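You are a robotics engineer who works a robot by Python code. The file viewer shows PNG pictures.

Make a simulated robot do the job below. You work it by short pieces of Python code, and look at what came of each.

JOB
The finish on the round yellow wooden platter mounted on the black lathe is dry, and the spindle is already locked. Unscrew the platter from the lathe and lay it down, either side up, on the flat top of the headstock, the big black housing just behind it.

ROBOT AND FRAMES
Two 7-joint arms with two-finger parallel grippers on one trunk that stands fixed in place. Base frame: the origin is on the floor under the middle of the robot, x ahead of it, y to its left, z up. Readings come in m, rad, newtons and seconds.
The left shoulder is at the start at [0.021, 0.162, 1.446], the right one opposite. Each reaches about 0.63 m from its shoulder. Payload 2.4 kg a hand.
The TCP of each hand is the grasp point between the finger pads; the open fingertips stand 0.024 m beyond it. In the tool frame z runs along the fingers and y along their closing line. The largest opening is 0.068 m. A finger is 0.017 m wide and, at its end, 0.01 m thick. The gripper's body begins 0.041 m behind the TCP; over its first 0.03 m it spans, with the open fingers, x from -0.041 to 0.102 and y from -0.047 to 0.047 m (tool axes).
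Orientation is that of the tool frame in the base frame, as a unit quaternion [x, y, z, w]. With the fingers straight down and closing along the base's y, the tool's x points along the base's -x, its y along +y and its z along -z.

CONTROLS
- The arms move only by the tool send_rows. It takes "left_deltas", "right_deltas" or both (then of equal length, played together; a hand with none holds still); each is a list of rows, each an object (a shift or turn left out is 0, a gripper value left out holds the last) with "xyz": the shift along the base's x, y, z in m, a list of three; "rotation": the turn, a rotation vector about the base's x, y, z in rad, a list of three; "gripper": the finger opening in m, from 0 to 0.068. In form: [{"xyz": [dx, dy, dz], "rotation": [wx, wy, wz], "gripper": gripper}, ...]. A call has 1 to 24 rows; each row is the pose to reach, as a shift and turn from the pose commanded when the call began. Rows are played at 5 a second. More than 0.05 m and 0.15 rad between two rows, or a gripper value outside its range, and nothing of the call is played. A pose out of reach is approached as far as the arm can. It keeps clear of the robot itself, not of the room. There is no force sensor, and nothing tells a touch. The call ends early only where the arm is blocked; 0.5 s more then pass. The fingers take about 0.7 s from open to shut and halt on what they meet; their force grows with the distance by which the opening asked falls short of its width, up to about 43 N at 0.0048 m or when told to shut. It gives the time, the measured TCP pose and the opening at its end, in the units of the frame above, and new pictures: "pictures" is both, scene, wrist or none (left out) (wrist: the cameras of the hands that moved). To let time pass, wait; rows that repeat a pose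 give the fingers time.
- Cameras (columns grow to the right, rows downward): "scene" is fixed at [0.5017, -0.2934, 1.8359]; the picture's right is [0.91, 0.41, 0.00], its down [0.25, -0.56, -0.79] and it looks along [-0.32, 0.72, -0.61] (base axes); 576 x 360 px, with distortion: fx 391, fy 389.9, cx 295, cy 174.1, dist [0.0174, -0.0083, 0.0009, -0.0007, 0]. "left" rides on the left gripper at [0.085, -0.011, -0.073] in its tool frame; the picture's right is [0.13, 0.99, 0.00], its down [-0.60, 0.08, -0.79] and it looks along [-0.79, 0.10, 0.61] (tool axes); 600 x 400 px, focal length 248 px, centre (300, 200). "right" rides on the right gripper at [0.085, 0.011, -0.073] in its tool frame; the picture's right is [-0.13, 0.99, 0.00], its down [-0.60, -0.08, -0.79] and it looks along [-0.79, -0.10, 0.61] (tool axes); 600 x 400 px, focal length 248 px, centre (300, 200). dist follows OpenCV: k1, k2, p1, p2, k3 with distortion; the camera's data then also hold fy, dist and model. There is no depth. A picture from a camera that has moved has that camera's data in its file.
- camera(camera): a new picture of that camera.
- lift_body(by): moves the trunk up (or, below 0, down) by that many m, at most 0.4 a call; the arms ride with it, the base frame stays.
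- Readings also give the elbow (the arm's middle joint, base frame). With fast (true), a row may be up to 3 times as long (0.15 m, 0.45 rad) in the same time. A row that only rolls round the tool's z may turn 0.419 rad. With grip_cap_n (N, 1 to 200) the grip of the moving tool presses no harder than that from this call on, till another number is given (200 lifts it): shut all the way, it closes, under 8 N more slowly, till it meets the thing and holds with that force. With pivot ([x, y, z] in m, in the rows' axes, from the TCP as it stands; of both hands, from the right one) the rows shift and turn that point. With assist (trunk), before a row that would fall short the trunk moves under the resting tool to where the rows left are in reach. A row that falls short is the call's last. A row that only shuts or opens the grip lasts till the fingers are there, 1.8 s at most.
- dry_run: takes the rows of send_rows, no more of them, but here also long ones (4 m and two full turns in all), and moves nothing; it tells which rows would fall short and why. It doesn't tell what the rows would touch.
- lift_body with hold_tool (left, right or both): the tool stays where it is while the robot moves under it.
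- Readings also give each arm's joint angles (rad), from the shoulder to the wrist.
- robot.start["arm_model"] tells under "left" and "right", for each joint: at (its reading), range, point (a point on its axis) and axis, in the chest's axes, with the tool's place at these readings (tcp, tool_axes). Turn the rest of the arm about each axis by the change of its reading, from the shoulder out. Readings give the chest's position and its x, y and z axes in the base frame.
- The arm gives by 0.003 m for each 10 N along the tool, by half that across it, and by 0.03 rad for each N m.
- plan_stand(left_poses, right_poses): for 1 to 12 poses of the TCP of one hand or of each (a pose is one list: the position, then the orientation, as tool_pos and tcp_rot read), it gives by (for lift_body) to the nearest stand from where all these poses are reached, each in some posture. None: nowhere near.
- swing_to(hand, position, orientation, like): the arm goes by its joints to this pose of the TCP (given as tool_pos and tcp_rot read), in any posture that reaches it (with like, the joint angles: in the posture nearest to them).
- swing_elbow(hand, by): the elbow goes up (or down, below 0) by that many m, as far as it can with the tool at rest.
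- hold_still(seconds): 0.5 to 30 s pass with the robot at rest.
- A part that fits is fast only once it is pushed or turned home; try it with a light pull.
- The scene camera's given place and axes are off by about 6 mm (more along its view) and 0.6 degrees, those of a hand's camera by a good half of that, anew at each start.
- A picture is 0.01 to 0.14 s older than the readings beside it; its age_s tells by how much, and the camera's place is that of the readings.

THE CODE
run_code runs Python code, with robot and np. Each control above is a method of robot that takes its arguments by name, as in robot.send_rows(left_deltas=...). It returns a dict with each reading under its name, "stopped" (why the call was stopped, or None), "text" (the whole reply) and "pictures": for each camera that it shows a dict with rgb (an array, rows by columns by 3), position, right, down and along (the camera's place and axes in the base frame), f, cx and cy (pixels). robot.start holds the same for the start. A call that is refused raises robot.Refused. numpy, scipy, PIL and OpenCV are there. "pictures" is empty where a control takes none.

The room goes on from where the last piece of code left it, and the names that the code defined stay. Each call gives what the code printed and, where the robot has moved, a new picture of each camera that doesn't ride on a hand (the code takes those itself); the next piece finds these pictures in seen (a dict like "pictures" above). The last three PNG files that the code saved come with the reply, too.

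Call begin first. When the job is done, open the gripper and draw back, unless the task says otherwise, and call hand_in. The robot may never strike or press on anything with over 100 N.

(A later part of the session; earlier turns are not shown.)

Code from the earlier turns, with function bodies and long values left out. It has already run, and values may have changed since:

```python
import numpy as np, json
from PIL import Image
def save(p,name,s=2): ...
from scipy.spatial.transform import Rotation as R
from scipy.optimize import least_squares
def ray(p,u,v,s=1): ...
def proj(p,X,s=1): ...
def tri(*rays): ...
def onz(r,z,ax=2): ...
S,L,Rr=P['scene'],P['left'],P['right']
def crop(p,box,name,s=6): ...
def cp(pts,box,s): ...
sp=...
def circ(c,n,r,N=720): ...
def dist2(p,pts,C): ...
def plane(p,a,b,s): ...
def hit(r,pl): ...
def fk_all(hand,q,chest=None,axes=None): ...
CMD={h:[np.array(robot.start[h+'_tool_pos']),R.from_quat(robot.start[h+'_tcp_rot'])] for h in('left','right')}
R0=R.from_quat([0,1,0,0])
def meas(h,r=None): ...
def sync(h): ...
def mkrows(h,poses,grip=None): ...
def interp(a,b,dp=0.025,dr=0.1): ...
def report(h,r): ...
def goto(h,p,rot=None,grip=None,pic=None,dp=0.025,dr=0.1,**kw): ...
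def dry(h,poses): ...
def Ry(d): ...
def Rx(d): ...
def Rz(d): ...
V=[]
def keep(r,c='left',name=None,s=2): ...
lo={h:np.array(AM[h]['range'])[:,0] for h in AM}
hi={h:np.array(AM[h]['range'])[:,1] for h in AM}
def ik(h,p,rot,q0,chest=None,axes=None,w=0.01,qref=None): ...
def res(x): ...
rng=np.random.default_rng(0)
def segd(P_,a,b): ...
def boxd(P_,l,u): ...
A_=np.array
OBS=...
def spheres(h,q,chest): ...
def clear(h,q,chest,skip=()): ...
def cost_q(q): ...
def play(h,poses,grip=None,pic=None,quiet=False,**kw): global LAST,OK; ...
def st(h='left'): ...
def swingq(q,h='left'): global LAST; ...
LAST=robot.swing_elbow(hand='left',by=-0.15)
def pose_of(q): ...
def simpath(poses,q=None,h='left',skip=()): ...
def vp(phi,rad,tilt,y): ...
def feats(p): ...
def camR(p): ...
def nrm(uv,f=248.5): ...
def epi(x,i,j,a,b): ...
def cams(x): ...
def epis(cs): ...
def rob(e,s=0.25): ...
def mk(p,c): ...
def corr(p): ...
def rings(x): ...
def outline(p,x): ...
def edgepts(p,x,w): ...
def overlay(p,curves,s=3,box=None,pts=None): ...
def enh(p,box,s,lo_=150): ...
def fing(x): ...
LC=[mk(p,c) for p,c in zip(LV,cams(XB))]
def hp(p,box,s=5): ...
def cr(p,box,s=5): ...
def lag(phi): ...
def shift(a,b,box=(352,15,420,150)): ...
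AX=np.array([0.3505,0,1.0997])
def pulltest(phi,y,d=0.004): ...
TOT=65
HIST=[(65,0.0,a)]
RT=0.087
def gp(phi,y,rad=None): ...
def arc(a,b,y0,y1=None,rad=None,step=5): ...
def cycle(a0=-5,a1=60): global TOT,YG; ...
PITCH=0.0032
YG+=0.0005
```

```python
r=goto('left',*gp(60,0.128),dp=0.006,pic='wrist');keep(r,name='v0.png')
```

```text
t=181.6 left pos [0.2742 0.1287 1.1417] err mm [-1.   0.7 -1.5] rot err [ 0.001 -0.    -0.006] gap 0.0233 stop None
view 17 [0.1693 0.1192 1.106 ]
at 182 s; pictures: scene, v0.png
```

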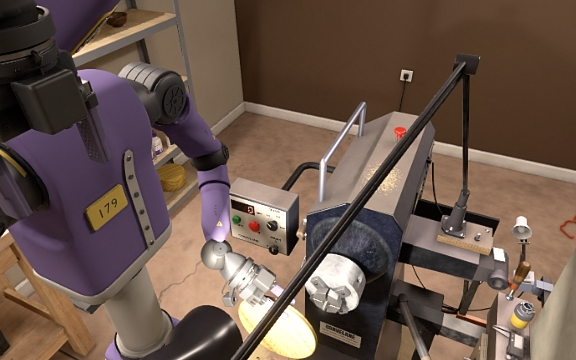

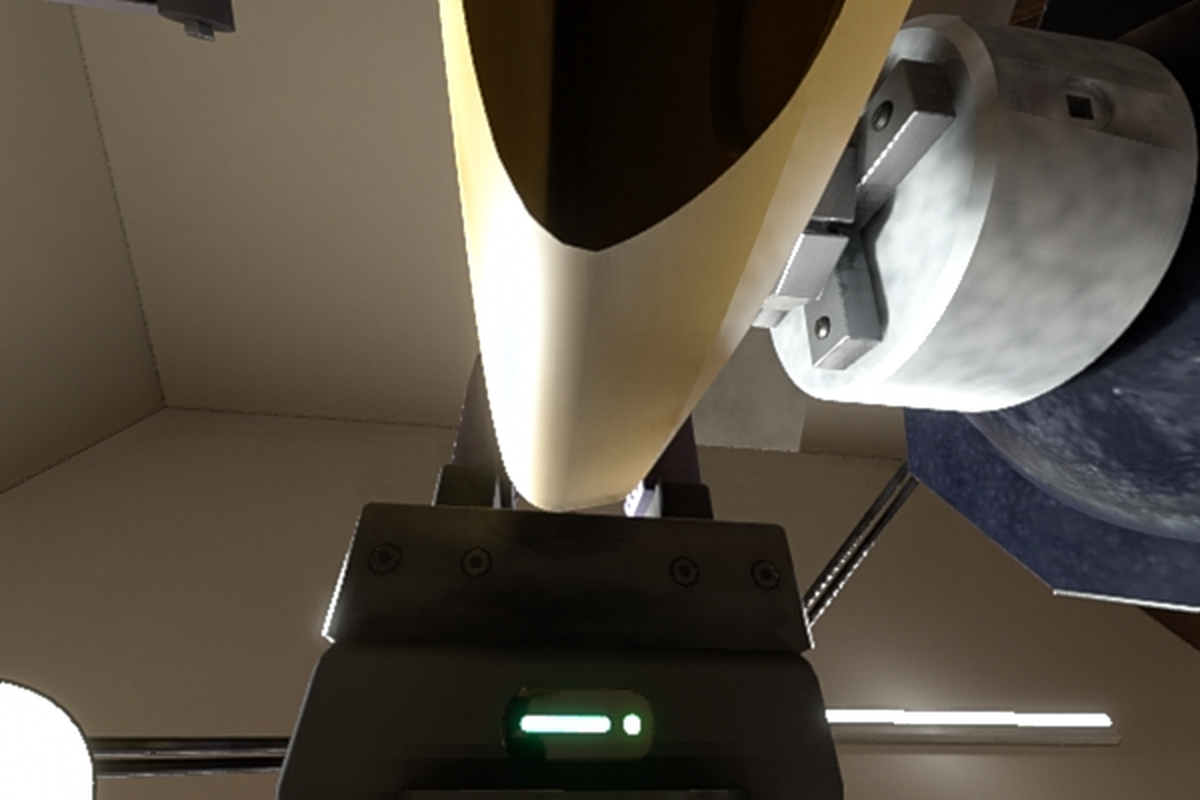

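```python
S3=seen['scene'];crop(S3,(190,220,380,360),'a.png',7)
tp,tr=meas('left');print(tp)
pc=corr(V[17])
for uv in [(560,513),(500,470),(478,350),(455,150),(440,0),(640,490),(750,330),(908,0)]:
    o_,d=ray(pc,*uv,2);print(uv,tr.inv().apply(o_-tp),tr.inv().apply(d))
```

```text
[0.2742 0.1287 1.1417]
(560, 513) [ 0.0887 -0.0065 -0.0753] [-0.9046  0.0398  0.4244]
(500, 470) [ 0.0887 -0.0065 -0.0753] [-0.8675 -0.0831  0.4904]
(478, 350) [ 0.0887 -0.0065 -0.0753] [-0.7265 -0.1434  0.672 ]
(455, 150) [ 0.0887 -0.0065 -0.0753] [-0.4428 -0.1951  0.8751]
(440, 0) [ 0.0887 -0.0065 -0.0753] [-0.251  -0.211   0.9447]
(640, 490) [ 0.0887 -0.0065 -0.0753] [-0.8647  0.1932  0.4637]
(750, 330) [ 0.0887 -0.0065 -0.0753] [-0.6226  0.3711  0.6889]
(908, 0) [ 0.0887 -0.0065 -0.0753] [-0.1472  0.459   0.8762]
at 182 s; pictures: a.png
```

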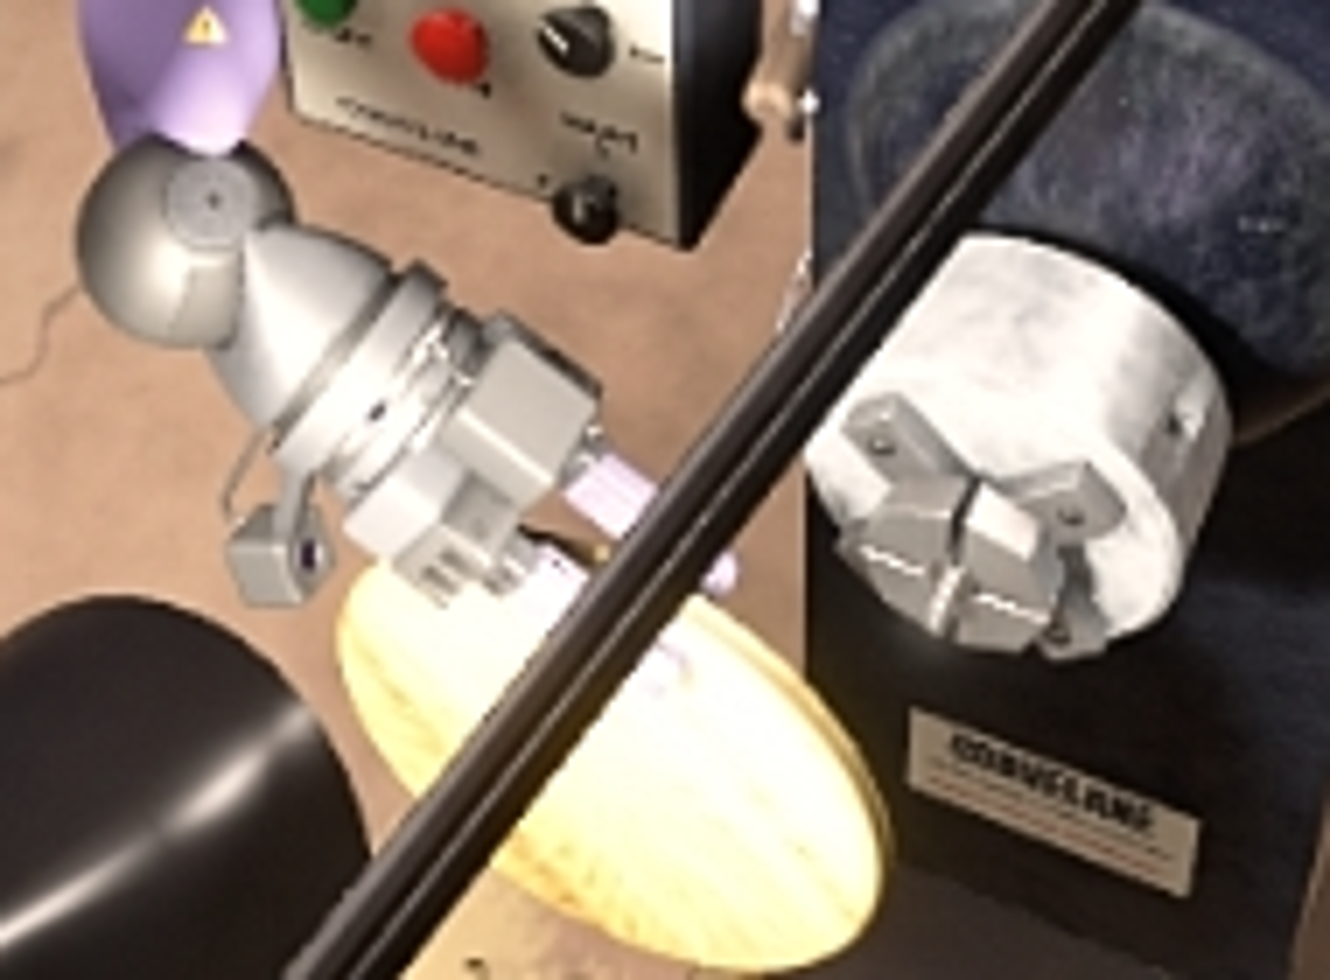

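```python
# scene camera correction from known points
kn=[((1200,391,3),[0.381,0.667,1.281]),((1180,647,3),[0.4366,0.3675,1.2421]),((1045,608,3),[0.3306,0.3639,1.2436])]
Cf=circ(np.array([0.351,0.1505,1.0997]),np.array([0,1.,0]),0.093)
RSc=camR(S)
def scam(x):return mk(S,(S['position']+x[3:],R.from_rotvec(x[:3]).as_matrix()@RSc))
def f(x):
    c=scam(x);o=[x[:3]/0.01,x[3:]/0.006,np.array(dist2(c,sp,Cf))/0.7]
    for (u,v,s),X in kn:o.append((proj(c,X,s)[0]-[u,v])/s/1.0)
    return np.concatenate(o)
o=least_squares(f,np.zeros(6),x_scale=0.005);SC=scam(o.x);print(o.x,np.round(o.fun,1))
pts=cp([(365,570),(337,630),(350,695),(400,765),(500,852),(600,918),(700,960),(780,972),(850,945),(880,870),(855,780),(780,680),(690,612)],(190,220),7)
def f(x):return dist2(SC,pts,circ(np.array([x[0],0.1287-0.0117,x[1]]),np.array([0,1.,0]),0.093))
o=least_squares(f,[0.29,1.06]);print(o.x,o.fun)
cen=np.array([o.x[0],0.117,o.x[1]]);ct=tr.inv().apply(cen-tp);print('centre in tool',ct,'tip dist',np.hypot(ct[0],ct[2]-0.024),np.hypot(ct[0]-0.0085,ct[2]-0.024),'angle',np.degrees(np.arctan2(ct[0],ct[2]-0.024)))
print('tangent dist in wrist view',np.cross([ct[0]-0.0887,ct[2]+0.0753],np.array([-0.9046,0.4244])/np.hypot(0.9046,0.4244)))
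```

```text
[ 0.0236  0.003   0.0014 -0.0062 -0.0121 -0.0149] [ 2.4  0.3  0.1 -1.  -2.  -2.5  0.3  1.6  1.3  1.3  0.7  0.7  0.1  0.3
  0.3  0.5  0.6  1.   1.5  2.1  1.2  0.6  0.5  0.9 -1.7 -0.8 -1.3]
[0.2674 1.0553] [0.3254 0.3912 0.5027 0.2679 0.9183 0.0545 0.9654 1.5656 0.4462 0.9866
 0.2491 0.8905 1.0682]
centre in tool [ 0.0781 -0.0119  0.0374] tip dist 0.07928345673573141 0.0709203097486245 angle 80.268901641219
tangent dist in wrist view 0.09754592650121763
at 182 s; pictures: none, as the robot has not moved
```

```python
CT=np.array([0.078,-0.0117,0.035])   # centre of the face in the tool frame
PIN=np.array([0.0085,0,0.022]);U=CT-PIN;U[1]=0;U/=np.linalg.norm(U);print(U)
def final_rot(psi,up=False):
    z=np.array([np.cos(np.radians(psi)),np.sin(np.radians(psi)),0]);y=np.array([0,0,1. if up else -1.]);return R.from_matrix(np.c_[np.cross(y,z),y,z])
chn=np.array(LAST['chest position'])
for dh in (0,-0.1,-0.18):
  for psi in (85,100):
    rot=final_rot(psi);p=np.array([0.384,0.43,1.243+0.047])-rot.apply(CT);sols=[]
    for k in range(30):
        q,e=ik('left',p,rot,rng.uniform(lo['left'],hi['left']),chn+[0,0,dh],w=0.001)
        if e<0.01 and q[1]<1.57:sols.append(q)
    print('dh',dh,'psi',psi,p)
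    for q in sorted(sols,key=lambda q:(q[5]>0,q[2]))[::2]:print('  ',np.round(q,2),np.round(fk_all('left',q,chn+[0,0,dh])[2][3],2))
```

```text
[0.983  0.     0.1839]
dh 0 psi 85 [0.3032 0.4019 1.2783]
   [ 1.35  0.63 -2.57  1.39  0.71 -1.88 -1.88] [0.21 0.29 1.48]
   [ 0.33 -0.28  0.78  1.39 -2.12 -0.83 -2.97] [0.11 0.11 1.33]
   [ 1.32 -0.22  2.49  1.39  1.86 -0.99 -1.63] [0.24 0.13 1.47]
   [ 1.26  0.72 -2.36  1.39 -2.61  1.95  1.15] [0.2  0.31 1.47]
   [ 0.58  0.84 -1.23  1.39  2.83  2.01  0.58] [0.12 0.32 1.4 ]
   [ 0.14  0.45 -0.27  1.39  2.06  1.64  0.14] [0.07 0.26 1.33]
   [0.13 0.09 0.21 1.39 1.62 1.27 0.04] [0.07 0.19 1.31]
   [ 0.29 -0.24  0.69  1.39  1.13  0.89  0.13] [0.1  0.12 1.32]
   [ 1.24 -0.3   2.33  1.39 -1.12  0.88  1.46] [0.23 0.11 1.45]
dh 0 psi 100 [0.3133 0.382  1.2783]
   [ 1.23  0.53 -2.32  1.06  0.83 -1.96 -2.06] [0.22 0.27 1.46]
   [ 0.5   0.49 -0.7   1.06 -0.71 -2.01 -2.81] [0.14 0.26 1.36]
   [ 0.37  0.16 -0.01  1.06 -1.4  -1.67 -3.  ] [0.13 0.2  1.33]
   [ 0.57 -0.27  0.89  1.06 -2.29 -1.18 -2.86] [0.16 0.12 1.36]
   [ 1.18  0.57 -2.2   1.06 -2.43  2.01  1.03] [0.21 0.27 1.45]
   [ 1.18  0.57 -2.2   1.06 -2.43  2.01  1.03] [0.21 0.27 1.45]
   [0.38 0.06 0.17 1.06 1.56 1.56 0.13] [0.13 0.18 1.33]
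   [ 0.55 -0.25  0.85  1.06  0.89  1.2   0.26] [0.16 0.12 1.35]
   [ 1.23 -0.24  2.33  1.06 -0.71  1.13  1.03] [0.24 0.12 1.45]
dh -0.1 psi 85 [0.3032 0.4019 1.2783]
   [ 0.2   0.72 -0.36  1.81 -0.87 -1.91  3.  ] [0.08 0.31 1.27]
   [ 0.27 -0.2   0.51  1.81 -1.62 -0.95  2.69] [0.1  0.13 1.22]
   [ 1.64 -0.37  2.42  1.81  1.74 -0.81 -1.58] [0.25 0.09 1.44]
   [ 0.28  0.84 -0.53  1.81  2.41  2.01 -0.03] [0.09 0.33 1.29]
   [ 0.16  0.61 -0.24  1.81  2.17  1.81 -0.22] [0.08 0.29 1.25]
   [ 0.18  0.04  0.28  1.81  1.71  1.23 -0.44] [0.08 0.18 1.21]
   [ 0.43 -0.4   0.77  1.81  1.28  0.69 -0.39] [0.13 0.08 1.25]
dh -0.1 psi 100 [0.3133 0.382  1.2783]
   [ 0.36  0.29 -0.09  1.53 -1.33 -1.81  2.84] [0.12 0.23 1.24]
   [ 0.36  0.21  0.    1.53 -1.41 -1.73  2.83] [0.12 0.21 1.24]
   [ 0.37  0.07  0.15  1.53 -1.56 -1.58  2.81] [0.13 0.18 1.23]
   [ 0.4   0.48 -0.32  1.53  2.04  2.01 -0.22] [0.13 0.26 1.26]
   [ 0.38  0.4  -0.22  1.53  1.94  1.93 -0.26] [0.12 0.25 1.25]
   [ 0.51 -0.29  0.61  1.53  1.15  1.17 -0.24] [0.15 0.11 1.25]
   [ 0.62 -0.4   0.82  1.53  0.95  1.03 -0.15] [0.16 0.09 1.27]
dh -0.18 psi 85 [0.3032 0.4019 1.2783]
   [ 0.34  0.82 -0.31  2.   -0.8  -2.01  2.74] [0.1  0.33 1.21]
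   [ 0.27  0.55 -0.07  2.   -1.04 -1.77  2.55] [0.1  0.28 1.17]
   [ 0.27  0.47 -0.01  2.   -1.09 -1.7   2.51] [0.1  0.27 1.17]
   [ 1.95 -0.4   2.43  2.    1.6  -0.77 -1.65] [0.24 0.08 1.43]
   [ 2.04 -0.29  2.57  2.    1.52 -0.93 -1.65] [0.24 0.11 1.45]
   [ 0.29  0.7  -0.19  2.    2.23  1.91 -0.5 ] [0.1  0.31 1.19]
   [ 0.51 -0.32  0.61  2.    1.57  0.83 -0.85] [0.15 0.1  1.17]
   [ 1.95 -0.4   2.43  2.   -1.54  0.77  1.49] [0.24 0.08 1.43]
dh -0.18 psi 100 [0.3133 0.382  1.2783]
   [ 0.51  0.49 -0.24  1.72 -1.2  -2.    2.58] [0.14 0.27 1.19]
   [ 0.48  0.25 -0.    1.72 -1.43 -1.75  2.51] [0.15 0.22 1.17]
   [ 0.59 -0.23  0.47  1.72 -1.86 -1.22  2.55] [0.17 0.12 1.18]
   [ 1.91 -0.4   2.44  1.72  2.16 -0.96 -2.17] [0.24 0.08 1.42]
   [ 1.98 -0.31  2.57  1.72  2.03 -1.06 -2.1 ] [0.24 0.1  1.44]
   [ 0.55 -0.14  0.37  1.72  1.38  1.33 -0.62] [0.16 0.14 1.17]
at 182 s; pictures: none, as the robot has not moved
```

```python
def carry(p,psi,rho,phi=79.4):return np.array(p,float),Rz(psi)*Rx(-rho)*Ry(-phi)*R0
PL=np.vstack([circ(CT+[0,t,0],np.array([0,1.,0]),r_,36) for t,r_ in[(0,0.094),(0.013,0.094),(0.03,0.06),(0.047,0.034),(0,0.05)]])
def cyl(P_,y0,y1,r0,r1):
    t=np.clip((P_[:,1]-y0)/(y1-y0),0,1);rr=np.hypot(P_[:,0]-0.351,P_[:,2]-1.1)
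    return np.hypot(np.maximum(rr-(r0+(r1-r0)*t),0),np.maximum(np.maximum(y0-P_[:,1],P_[:,1]-y1),0))
OBS.pop('platter',None)
OBS['chuck']=lambda P_:np.minimum.reduce([cyl(P_,0.18,0.2,0.006,0.006),cyl(P_,0.197,0.28,0.062,0.062),cyl(P_,0.27,0.365,0.06,0.115)])
OBS['head']=lambda P_:np.minimum(boxd(P_,[0.31,0.364,0],[0.46,0.85,1.243]),boxd(P_,[0.23,0.364,0],[0.48,0.85,1.21]))
OBS['rail']=lambda P_:np.minimum(segd(P_,A_([0.255,0.411,1.293]),A_([0.255,0.75,1.293])),segd(P_,A_([0.255,0.411,1.293]),A_([0.255,0.411,1.15])))-0.012
OBS['lampH']=lambda P_:segd(P_,A_([0.27,-0.17,1.39]),A_([0.298,-0.06,1.29]))-0.065
def pclear(p,rot):
    X=p+rot.apply(PL);d={k:float(f(X).min()) for k,f in OBS.items()};k=min(d,key=d.get);return k,round(d[k],3)
def seg(a,b,n):
    out=[]
    for t in np.arange(1,n+1)/n:
        v=np.array(a)+(np.array(b)-np.array(a))*t;out.append(carry(v[:3],v[3],v[4],v[5]))
    return out
K=[[*CMD['left'][0],0,0,60],[0.305,0.125,1.22,0,0,79.4],[0.32,0.15,1.33,10,45,79.4],[0.33,0.24,1.39,35,90,79.4],[0.31,0.38,1.39,102,90,79.4]]
SEG=[seg(K[0],K[1],6),seg(K[1],K[2],9),seg(K[2],K[3],10),seg(K[3],K[4],13)]
q=np.array(LAST['left_joint angles'])
for sg in SEG:
    for i,(p,rot) in enumerate(sg):
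        q,e=ik('left',p,rot,q,LAST['chest position'],LAST['chest axes'])
        if i%3==2 or i==len(sg)-1:print(np.round(p,3),np.round(q,2),round(e,3),np.round(fk_all('left',q,chn)[2][3],2),clear('left',q,chn),pclear(p,rot))
    print()
d=dry('left',SEG[0][1::2]+SEG[1][::2]+SEG[2][1::2]+SEG[3][::2])
```

```text
[0.29  0.126 1.182] [-0.06  0.65 -1.01  1.79 -1.09 -0.93  1.77] 0.0 [0.02 0.29 1.34] ('chuck', 0.029) ('chuck', 0.024)
[0.305 0.125 1.22 ] [-0.04  0.66 -0.99  1.83 -1.24 -0.97  1.83] 0.0 [0.02 0.29 1.34] ('chuck', 0.053) ('chuck', 0.02)

[0.31  0.133 1.257] [-0.07  0.72 -0.91  2.01 -1.12 -0.98  1.95] 0.0 [0.02 0.3  1.35] ('lampH', 0.066) ('chuck', 0.048)
[0.315 0.142 1.293] [-0.09  0.76 -0.82  2.16 -1.01 -0.99  2.08] 0.0 [0.02 0.31 1.36] ('lampH', 0.079) ('chuck', 0.074)
[0.32 0.15 1.33] [-0.11  0.78 -0.72  2.29 -0.91 -1.02  2.22] 0.0 [0.02 0.32 1.36] ('lampH', 0.054) ('lampH', 0.041)

[0.323 0.177 1.348] [-0.16  0.77 -0.6   2.33 -0.9  -1.06  2.42] 0.0 [0.01 0.32 1.36] ('lampH', 0.056) ('lampH', 0.033)
[0.326 0.204 1.366] [-0.2   0.74 -0.48  2.36 -0.89 -1.1   2.61] 0.0 [0.   0.31 1.36] ('lampH', 0.071) ('lampH', 0.063)
[0.329 0.231 1.384] [-0.21  0.68 -0.37  2.36 -0.89 -1.13  2.78] 0.0 [0.   0.3  1.35] ('lampH', 0.099) ('lampU', 0.08)
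[0.33 0.24 1.39] [-0.21  0.66 -0.33  2.36 -0.89 -1.14  2.84] 0.0 [0.   0.3  1.35] ('lampH', 0.111) ('lampU', 0.069)

[0.325 0.272 1.39 ] [-0.14  0.55 -0.31  2.29 -0.98 -1.32  2.78] 0.0 [0.01 0.28 1.34] ('lampU', 0.11) ('lampU', 0.094)
[0.321 0.305 1.39 ] [-0.05  0.45 -0.26  2.18 -1.07 -1.47  2.75] 0.0 [0.03 0.26 1.33] ('head', 0.102) ('lampL', 0.068)
[0.316 0.337 1.39 ] [ 0.07  0.39 -0.2   2.02 -1.15 -1.61  2.74] 0.0 [0.06 0.25 1.32] ('rail', 0.079) ('lampL', 0.044)
[0.312 0.369 1.39 ] [ 0.2   0.36 -0.14  1.82 -1.22 -1.72  2.76] 0.0 [0.09 0.24 1.33] ('rail', 0.058) ('lampL', 0.041)
[0.31 0.38 1.39] [ 0.25  0.35 -0.11  1.73 -1.24 -1.76  2.77] 0.0 [0.1  0.24 1.33] ('rail', 0.053) ('lampL', 0.046)

every row is in reach
at 182 s; pictures: scene
```

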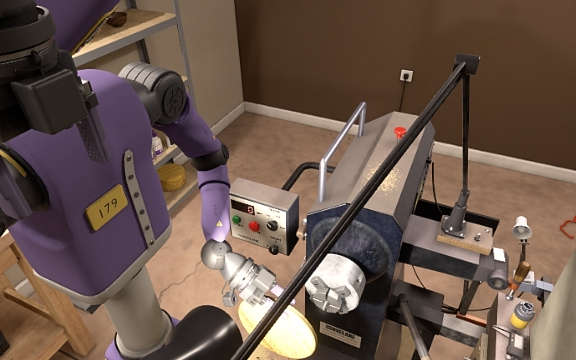

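```python
K[2]=[0.32,0.165,1.32,10,45,79.4]
SEG=[seg(K[0],K[1],7),seg(K[1],K[2],10),seg(K[2],K[3],11),seg(K[3],K[4],14)]
print([pclear(*p) for p in SEG[1]+SEG[2]])
r=play('left',SEG[0],pic='wrist');keep(r,name='v0.png',s=1);st()
```

```text
[('chuck', 0.026), ('chuck', 0.034), ('chuck', 0.041), ('chuck', 0.045), ('chuck', 0.05), ('chuck', 0.057), ('chuck', 0.065), ('chuck', 0.073), ('lampH', 0.074), ('lampH', 0.059), ('lampH', 0.051), ('lampH', 0.046), ('lampH', 0.044), ('lampH', 0.046), ('lampH', 0.052), ('lampH', 0.061), ('lampH', 0.072), ('lampH', 0.084), ('lampU', 0.092), ('lampU', 0.081), ('lampU', 0.069)]
t=184.1 left pos [0.3044 0.1247 1.2213] err mm [-0.6 -0.3  1.3] rot err [ 0.005 -0.001 -0.003] gap 0.0233 stop None
view 18 [0.2165 0.1137 1.1497]
q [-0.051, 0.665, -1.002, 1.85, -1.25, -0.984, 1.824] elbow [0.0225, 0.2934, 1.3437] chest [0.0047, 0.0014, 1.5452]
at 184 s; pictures: scene, v0.png
```

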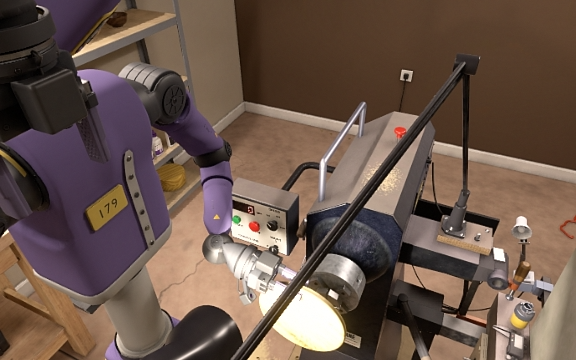

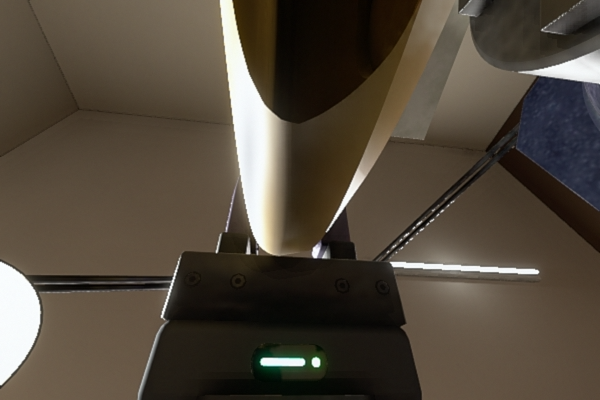

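```python
r=play('left',SEG[1],pic='wrist');keep(r,name='v0.png',s=1);st()
```

```text
t=186.7 left pos [0.3199 0.165  1.3206] err mm [-0.1  0.   0.6] rot err [ 0.01  -0.006 -0.002] gap 0.0233 stop None
view 19 [0.2444 0.0941 1.2774]
q [-0.155, 0.85, -0.709, 2.274, -0.969, -0.993, 2.32] elbow [0.0137, 0.3321, 1.3738] chest [0.0056, 0.0014, 1.5452]
at 187 s; pictures: scene, v0.png
```

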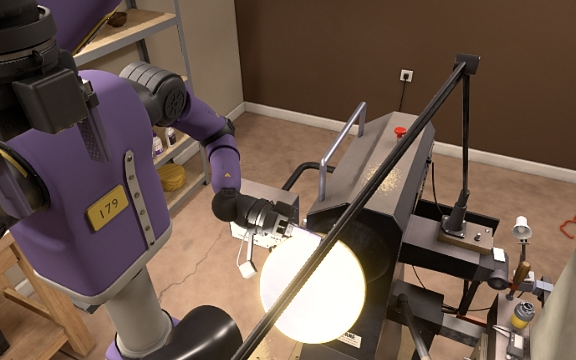

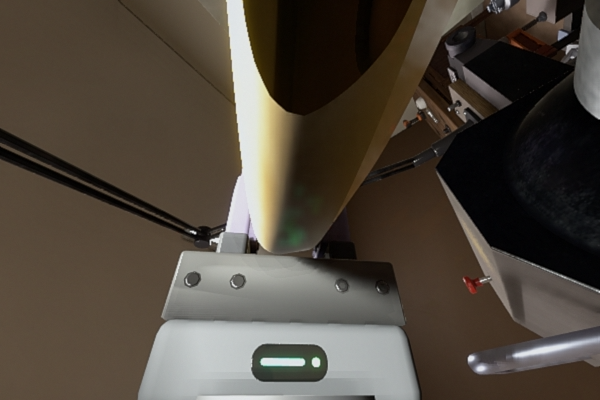

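```python
K3=[0.33,0.25,1.39,35,55,79.4];K4=[0.31,0.385,1.385,102,65,79.4];K5=[0.31,0.385,1.385,102,90,79.4]
S3_=seg(K[2],K3,8);S4_=seg(K3,K4,14);S5_=seg(K4,K5,5)
q=np.array(LAST['left_joint angles'])
for sg in (S3_,S4_,S5_):
    for i,(p,rot) in enumerate(sg):
        q,e=ik('left',p,rot,q,LAST['chest position'],LAST['chest axes'])
        if i%2==1 or i==len(sg)-1:print(np.round(p,3),np.round(q,2),round(e,3),np.round(fk_all('left',q,chn)[2][3],2),clear('left',q,chn),pclear(p,rot))
d=dry('left',S3_[1::2]+S4_+S5_)
```

```text
[0.322 0.186 1.338] [-0.15  0.85 -0.64  2.31 -0.88 -1.08  2.32] 0.0 [0.01 0.33 1.38] ('lampH', 0.075) ('lampH', 0.064)
[0.325 0.208 1.355] [-0.14  0.86 -0.57  2.36 -0.82 -1.18  2.31] 0.0 [0.02 0.33 1.38] ('lampH', 0.084) ('lampH', 0.078)
[0.328 0.229 1.372] [-0.13  0.86 -0.5   2.39 -0.76 -1.27  2.3 ] 0.0 [0.02 0.33 1.38] ('lampH', 0.098) ('lampH', 0.098)
[0.33 0.25 1.39] [-0.1   0.85 -0.43  2.41 -0.7  -1.36  2.29] 0.0 [0.03 0.33 1.38] ('lampH', 0.115) ('lampH', 0.125)
[0.327 0.269 1.389] [-0.07  0.77 -0.42  2.37 -0.75 -1.47  2.28] 0.0 [0.03 0.32 1.37] ('head', 0.118) ('head', 0.116)
[0.324 0.289 1.389] [-0.03  0.7  -0.4   2.31 -0.8  -1.58  2.27] 0.0 [0.04 0.31 1.36] ('rail', 0.105) ('head', 0.094)
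[0.321 0.308 1.388] [ 0.03  0.65 -0.37  2.23 -0.86 -1.67  2.28] 0.0 [0.05 0.3  1.35] ('rail', 0.089) ('head', 0.076)
[0.319 0.327 1.387] [ 0.08  0.6  -0.34  2.13 -0.91 -1.75  2.3 ] 0.0 [0.06 0.29 1.35] ('rail', 0.074) ('head', 0.063)
[0.316 0.346 1.386] [ 0.15  0.56 -0.31  2.02 -0.95 -1.82  2.32] 0.0 [0.07 0.28 1.34] ('rail', 0.061) ('head', 0.058)
[0.313 0.366 1.386] [ 0.22  0.53 -0.28  1.89 -0.99 -1.88  2.35] 0.0 [0.09 0.28 1.35] ('rail', 0.049) ('head', 0.059)
[0.31  0.385 1.385] [ 0.29  0.5  -0.24  1.74 -1.03 -1.93  2.4 ] 0.0 [0.1  0.27 1.35] ('rail', 0.04) ('head', 0.061)
[0.31  0.385 1.385] [ 0.28  0.49 -0.23  1.74 -1.07 -1.89  2.58] 0.0 [0.1  0.27 1.35] ('rail', 0.042) ('lampL', 0.059)
[0.31  0.385 1.385] [ 0.27  0.48 -0.22  1.73 -1.11 -1.87  2.75] 0.0 [0.1  0.27 1.34] ('rail', 0.045) ('lampL', 0.049)
[0.31  0.385 1.385] [ 0.26  0.47 -0.22  1.72 -1.13 -1.86  2.84] 0.0 [0.1  0.26 1.34] ('rail', 0.048) ('lampL', 0.047)
every row is in reach
at 187 s; pictures: scene
```

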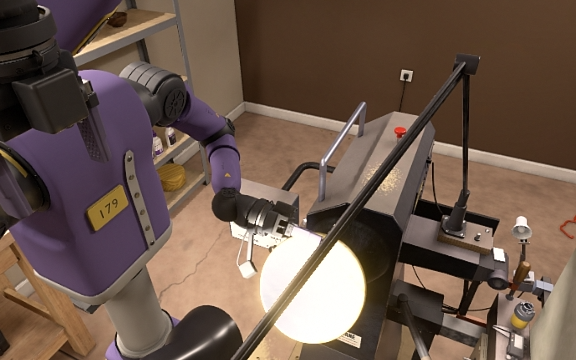

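```python
r=play('left',S3_,pic='wrist');st()
if OK and 0.0215<r['left_finger_gap']<0.0255:
    r=play('left',S4_,pic='wrist');st()
keep(r,name='v0.png',s=2)
```

```text
t=188.8 left pos [0.3291 0.2514 1.3911] err mm [-0.9  1.4  1.1] rot err [-0.     0.006 -0.003] gap 0.0233 stop None
q [-0.108, 0.878, -0.442, 2.442, -0.696, -1.384, 2.297] elbow [0.0247, 0.3379, 1.3816] chest [0.0048, 0.0008, 1.546]
t=192.3 left pos [0.3099 0.3865 1.3854] err mm [-0.1  1.5  0.4] rot err [-0.007  0.005 -0.003] gap 0.0237 stop None
q [0.243, 0.293, -0.026, 1.784, -1.23, -1.726, 2.281] elbow [0.1007, 0.2321, 1.328] chest [0.0057, 0.0012, 1.5464]
view 20 [0.394  0.3138 1.3653]
at 192 s; pictures: scene, v0.png
```

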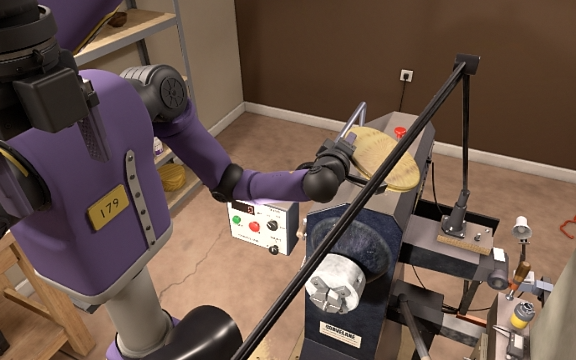

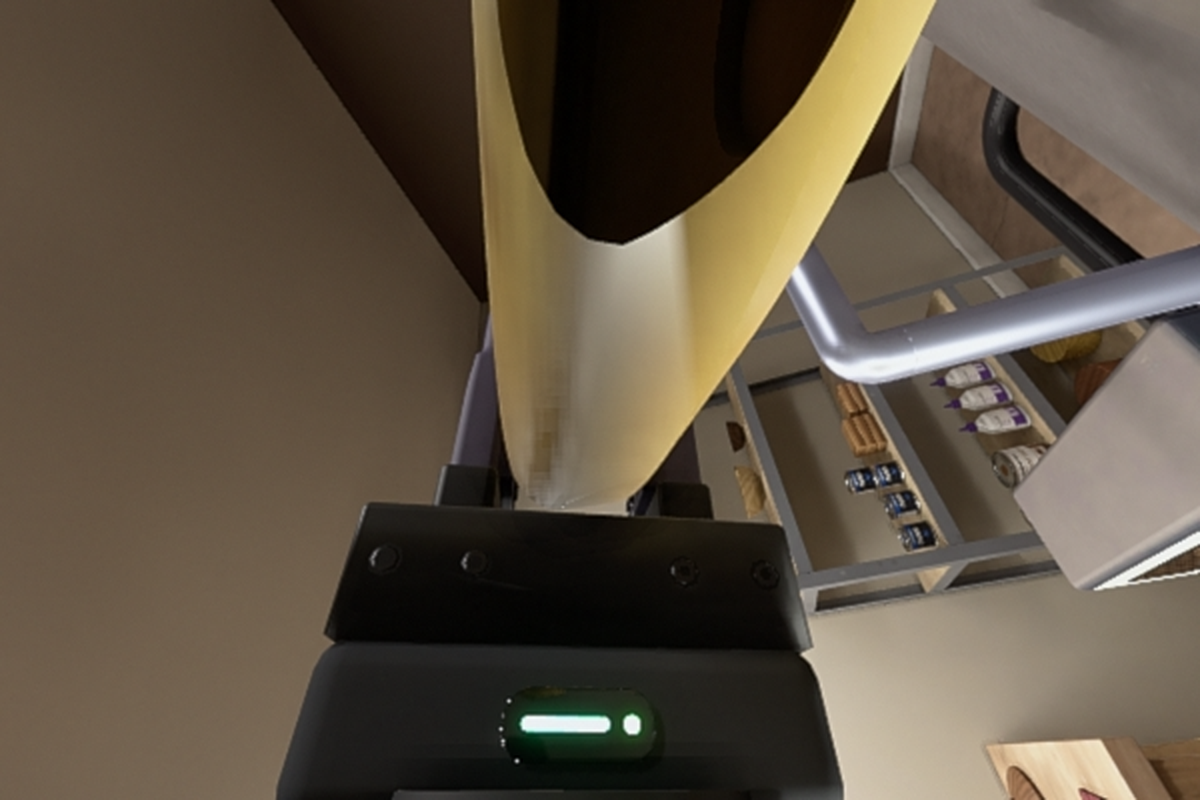

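```python
pc=corr(V[20]);S4=seen['scene']
print('box',tri(ray(SC,685,580,3),ray(pc,1088,590,2)),tri(ray(SC,712,535,3),ray(pc,1015,493,2)))
print('rail bend',tri(ray(LC[5],648,30,2),ray(LC[1],1045,228,2),ray(pc,860,355,2)))
tp,tr=meas('left')
top=np.array([[0.3306,0.364,1.243],[0.4366,0.366,1.243],[0.438,0.85,1.243],[0.332,0.85,1.243],[0.3306,0.364,1.243]])
sc=dict(SC);sc['rgb']=S4['rgb']
overlay(sc,[tp+tr.apply(circ(CT,np.array([0,1.,0]),0.093)),top,tp+tr.apply([[0,-0.022,-0.03],[0,-0.022,0.024],[0.0085,-0.022,0.024]])],8,(290,100,450,230)).save('a.png')
```

```text
box (array([-0.0023,  0.3741,  1.152 ]), [0.0043, 0.0043]) (array([-0.0178,  0.4474,  1.1486]), [0.0049, 0.0049])
rail bend (array([0.2543, 0.4092, 1.3017]), [0.0009, 0.0058, 0.0051])
at 192 s; pictures: a.png
```

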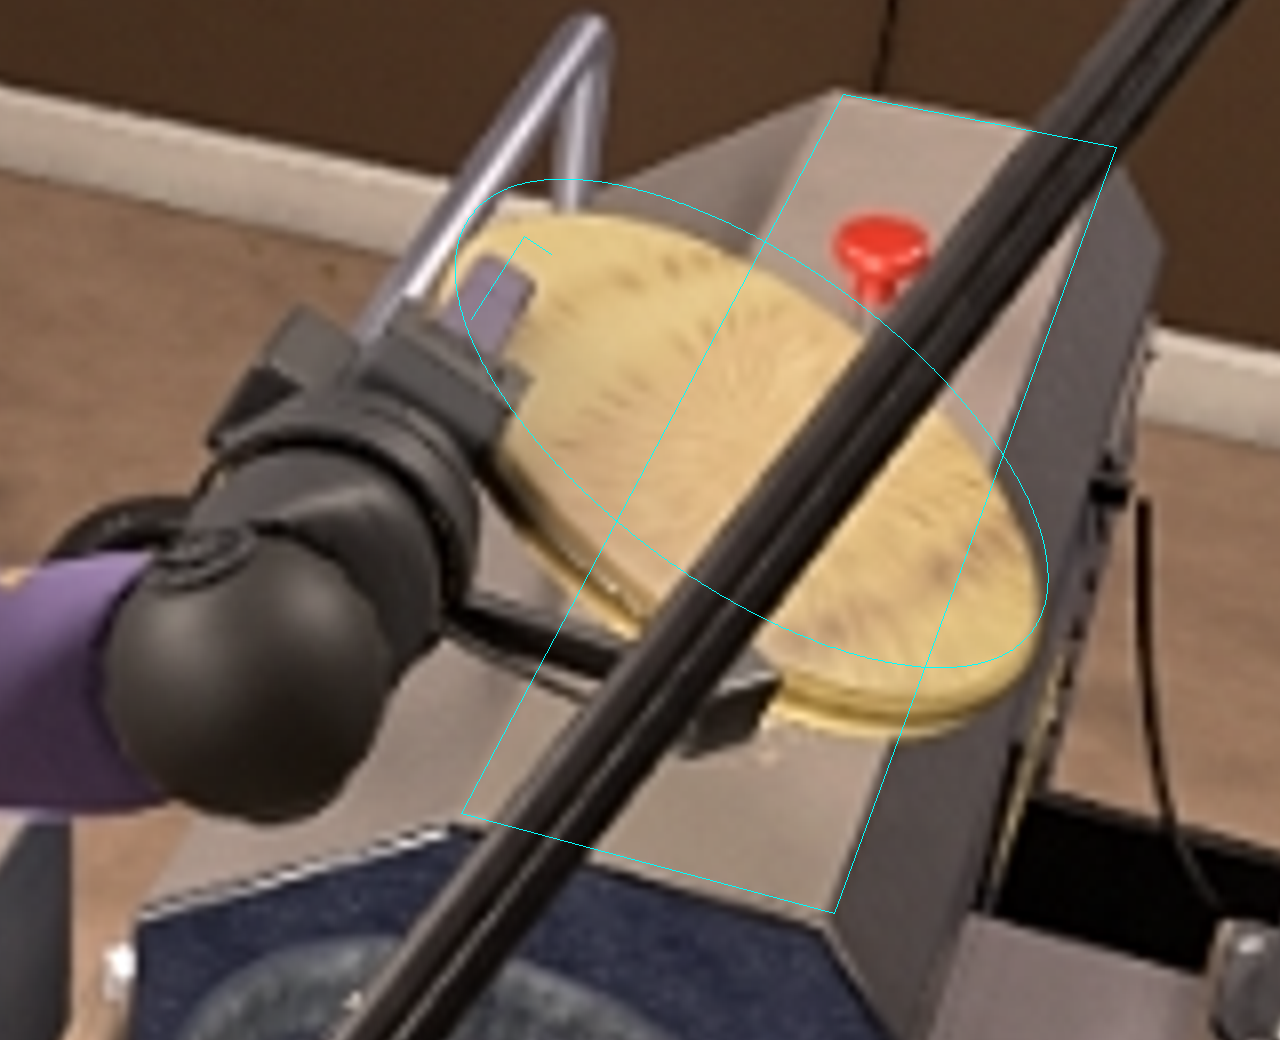

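```python
K5=[0.307,0.39,1.385,102,92.5,79.4]
r=play('left',seg(K4,K5,8),pic='wrist');st();keep(r,name='v0.png',s=1)
if OK and 0.0215<r['left_finger_gap']<0.0265:
    z0=CMD['left'][0][2]
    LAST=robot.lift_body(by=-0.075);print(LAST['text'])
    CMD['left'][0]=CMD['left'][0]+[0,0,-0.075];report('left',LAST);sync('right')
    r=robot.camera(camera='left');keep(r,name='v1.png')
```

```text
t=194.7 left pos [0.3072 0.3909 1.3859] err mm [0.2 0.9 0.9] rot err [-0.     0.003  0.001] gap 0.0237 stop None
q [0.199, 0.278, 0.003, 1.765, -1.318, -1.641, 2.798] elbow [0.0915, 0.227, 1.3259] chest [0.0059, 0.0012, 1.5464]
view 21 [0.392  0.32   1.3987]
time: 196.2
left_tool_pos: [0.3062, 0.39, 1.3098]
left_tcp_rot: [-0.704, -0.023, -0.005, 0.71]
left_finger_gap: 0.0237
left_joint angles: [0.23, 0.026, 0.227, 1.766, -1.52, -1.374, 2.756]
left_elbow: [0.1003, 0.1732, 1.2447]
right_tool_pos: [0.2225, -0.1419, 1.5867]
right_tcp_rot: [0.0, 1.0, 0.0, -0.001]
right_finger_gap: 0.0681
right_joint angles: [2.662, 0.749, -1.731, 1.705, -0.665, 2.014, -2.037]
right_elbow: [0.1166, -0.3041, 1.6384]
trunk travel left (down, up): [-0.683, 0.166]
chest position: [0.0068, 0.0004, 1.4703]
chest axes: [[1.0, 0.0, -0.0075], [0.0, 1.0, -0.0007], [0.0075, 0.0007, 1.0]]
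t=196.2 left pos [0.3062 0.39   1.3098] err mm [-0.8  0.  -0.2] rot err [-0.     0.003  0.001] gap 0.0237 stop None
view 22 [0.3928 0.3182 1.3226]
at 196 s; pictures: scene, v0.png, v1.png
```

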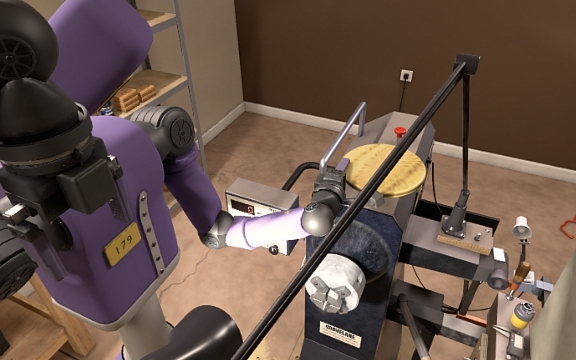

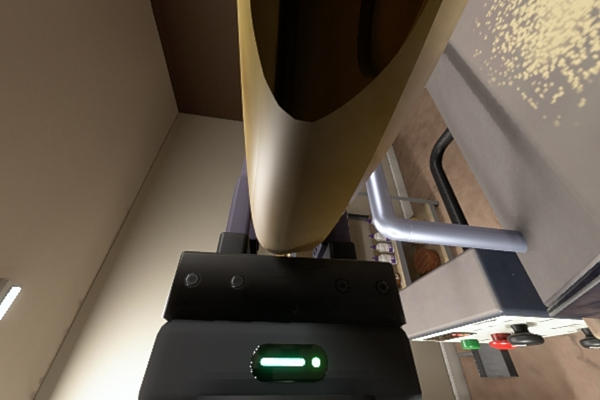

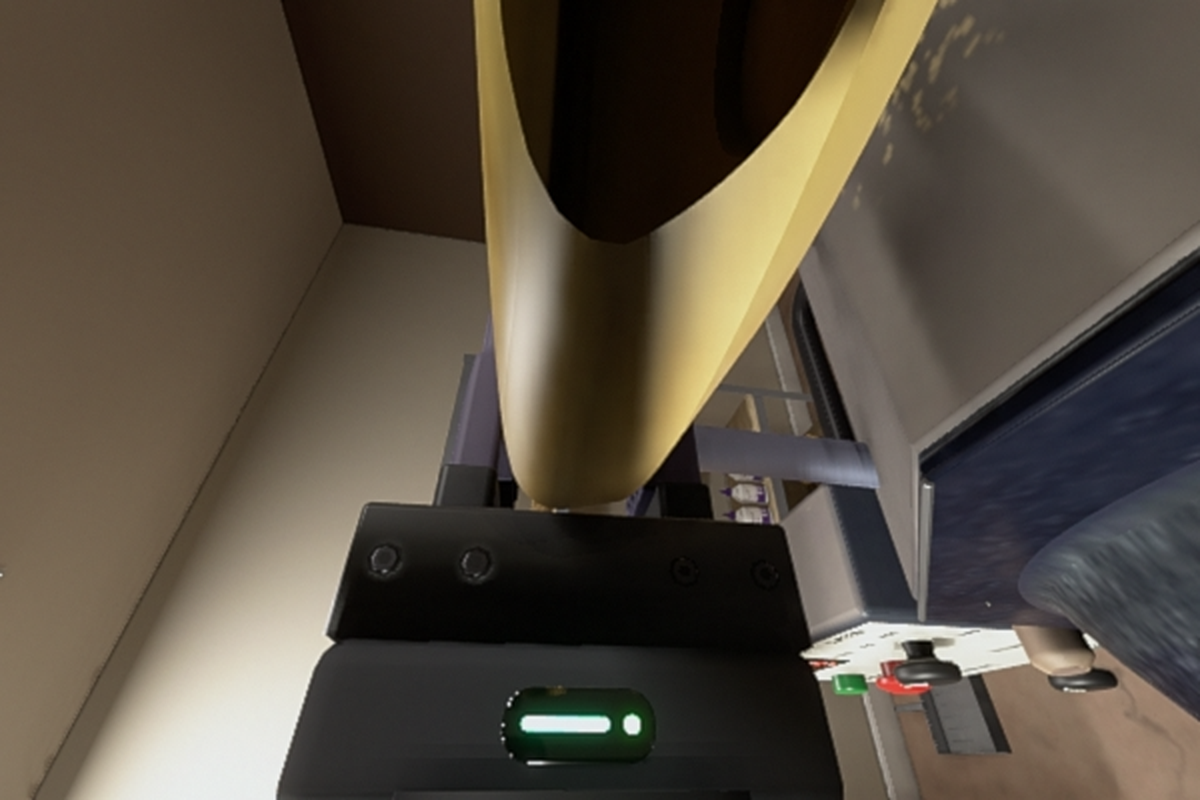

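```python
def edgecol(p):
    im=p['rgb'].astype(float);y=im[2:12,:,0].mean(0)+im[2:12,:,1].mean(0)-2*im[2:12,:,2].mean(0);g=np.diff(y)[205:246];k=np.argmax(g)
    w=np.clip(g[max(k-1,0):k+2],0,None);return round(205+float((np.arange(max(k-1,0),max(k-1,0)+len(w))*w).sum()/w.sum()),2)
print([edgecol(V[i]) for i in (17,18,19,20,21,22)])
S5=seen['scene'];tp,tr=meas('left')
sc=dict(SC);sc['rgb']=S5['rgb']
overlay(sc,[tp+tr.apply(circ(CT,np.array([0,1.,0]),0.093)),top,tp+tr.apply([[0,-0.022,-0.03],[0,-0.022,0.024],[0.0085,-0.022,0.024]])],8,(290,100,450,230)).save('a.png')
print('centre',tp+tr.apply(CT))
for z in (1.298,1.290,1.286):
    r=play('left',[carry([0.307,0.393,z],102,92.5)]*3,pic='wrist');print(z,edgecol(r['pictures']['left']),r['chest position'],r['left_joint angles'])
    if not OK:break
keep(r,name='v1.png')
```

```text
[218.14, 231.01, 242.11, 235.03, 236.1, 236.08]
centre [0.3828 0.4269 1.3249]
t=197.4 left pos [0.3065 0.3921 1.2976] err mm [-0.5 -0.9 -0.4] rot err [-0.     0.003  0.001] gap 0.0237 stop None
1.298 236.09 [0.0066, 0.0005, 1.4703] [0.22, 0.033, 0.23, 1.724, -1.52, -1.368, 2.808]
t=198.1 left pos [0.3069 0.3939 1.2907] err mm [-0.1  0.9  0.7] rot err [-0.     0.003  0.001] gap 0.0237 stop None
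1.29 236.1 [0.0066, 0.0005, 1.4703] [0.211, 0.033, 0.232, 1.7, -1.524, -1.367, 2.841]
t=198.8 left pos [0.3062 0.3937 1.2876] err mm [-0.8  0.7  1.6] rot err [-0.     0.003  0.001] gap 0.0237 stop None
1.286 236.1 [0.0065, 0.0004, 1.4703] [0.204, 0.031, 0.229, 1.689, -1.529, -1.368, 2.857]
view 23 [0.3922 0.323  1.2991]
at 199 s; pictures: scene, a.png, v1.png
```

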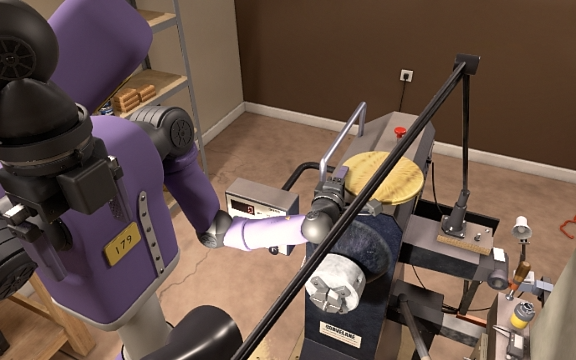

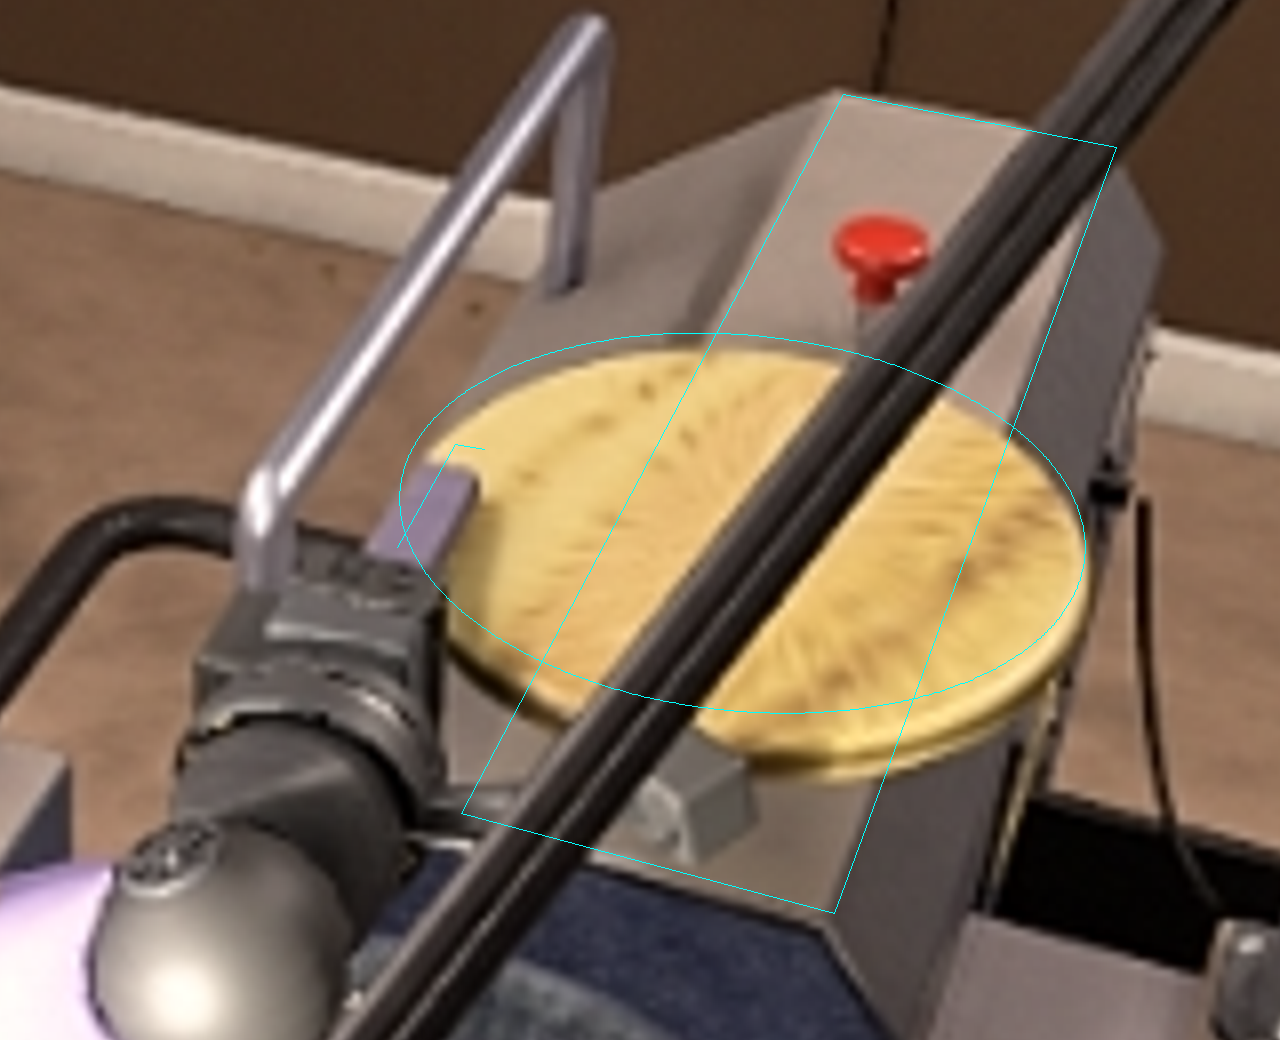

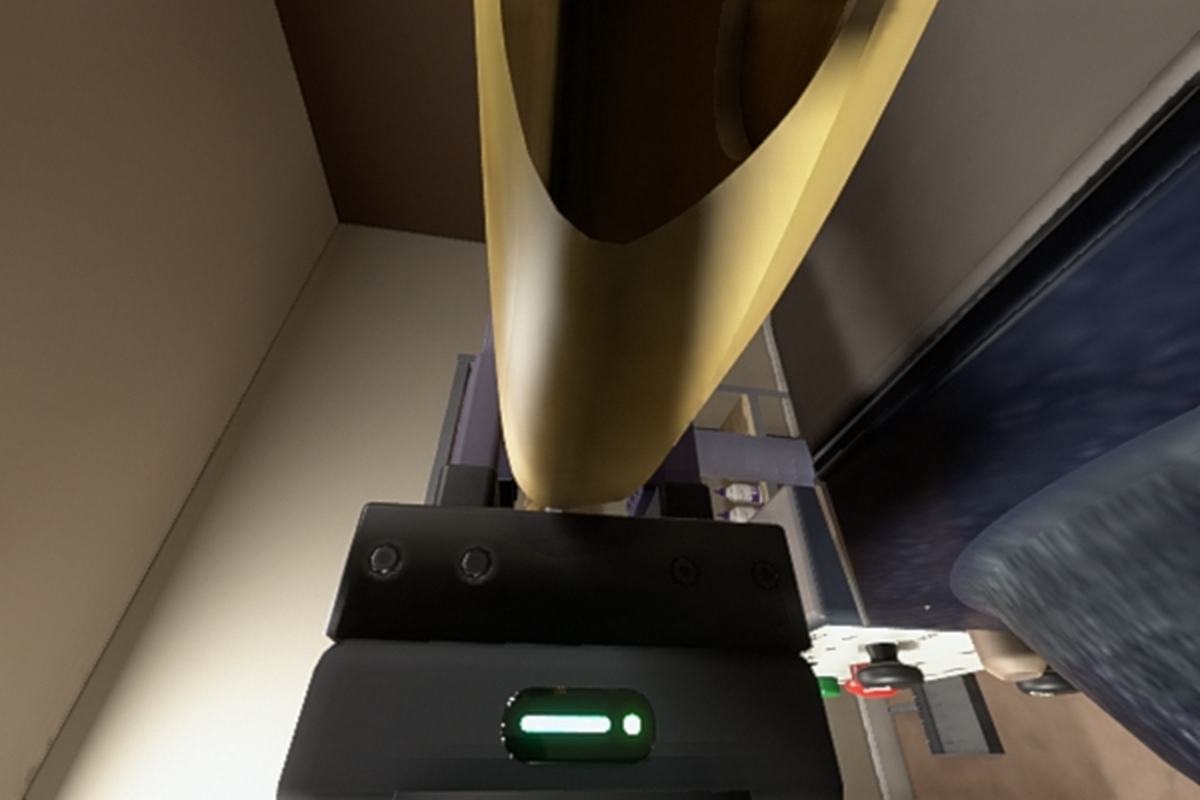

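```python
for z in (1.284,1.282,1.280,1.278,1.276,1.274,1.272):
    r=play('left',[carry([0.305,0.393,z],102,92.5)]*3,pic='wrist');ec=edgecol(r['pictures']['left']);print(z,ec,r['chest position'],r['left_joint angles'])
    if not OK or abs(ec-236.1)>3:break
keep(r,name='v1.png')
```

```text
t=199.5 left pos [0.3037 0.3936 1.2846] err mm [-1.3  0.6  0.6] rot err [-0.     0.003  0.001] gap 0.0237 stop None
1.284 236.13 [0.0064, 0.0004, 1.4703] [0.194, 0.03, 0.23, 1.693, -1.529, -1.367, 2.866]
t=200.2 left pos [0.3039 0.3933 1.2822] err mm [-1.1  0.3  0.2] rot err [-0.     0.003  0.001] gap 0.0237 stop None
1.282 236.12 [0.0065, 0.0005, 1.4703] [0.194, 0.031, 0.23, 1.688, -1.529, -1.367, 2.871]
t=200.9 left pos [0.3034 0.3933 1.2814] err mm [-1.6  0.3  1.4] rot err [-0.     0.003  0.001] gap 0.0237 stop None
1.28 236.15 [0.0066, 0.0004, 1.4703] [0.194, 0.03, 0.229, 1.682, -1.532, -1.368, 2.878]
t=201.6 left pos [0.3049 0.3933 1.2784] err mm [-0.1  0.3  0.4] rot err [-0.     0.003  0.001] gap 0.0237 stop None
1.278 236.16 [0.0066, 0.0004, 1.4703] [0.19, 0.03, 0.229, 1.674, -1.534, -1.367, 2.889]
t=202.3 left pos [0.3045 0.3923 1.276 ] err mm [-0.5 -0.7  0. ] rot err [-0.     0.003  0.001] gap 0.0237 stop None
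1.276 236.18 [0.0065, 0.0005, 1.4703] [0.188, 0.03, 0.229, 1.665, -1.536, -1.368, 2.901]
t=203.3 left pos [0.3045 0.3924 1.2741] err mm [-0.5 -0.6  0.1] rot err [ 0.001  0.003 -0.002] gap 0.0237 stop None
1.274 236.17 [0.0065, 0.0002, 1.4703] [0.187, 0.031, 0.229, 1.658, -1.538, -1.367, 2.911]
t=203.9 left pos [0.3037 0.392  1.2748] err mm [-1.3 -1.   2.8] rot err [ 0.008 -0.008  0.001] gap 0.0237 stop None
1.272 236.08 [0.0065, -0.0002, 1.4705] [0.188, 0.033, 0.227, 1.648, -1.543, -1.368, 2.93]
view 24 [0.39   0.3218 1.288 ]
at 204 s; pictures: scene, v1.png
```

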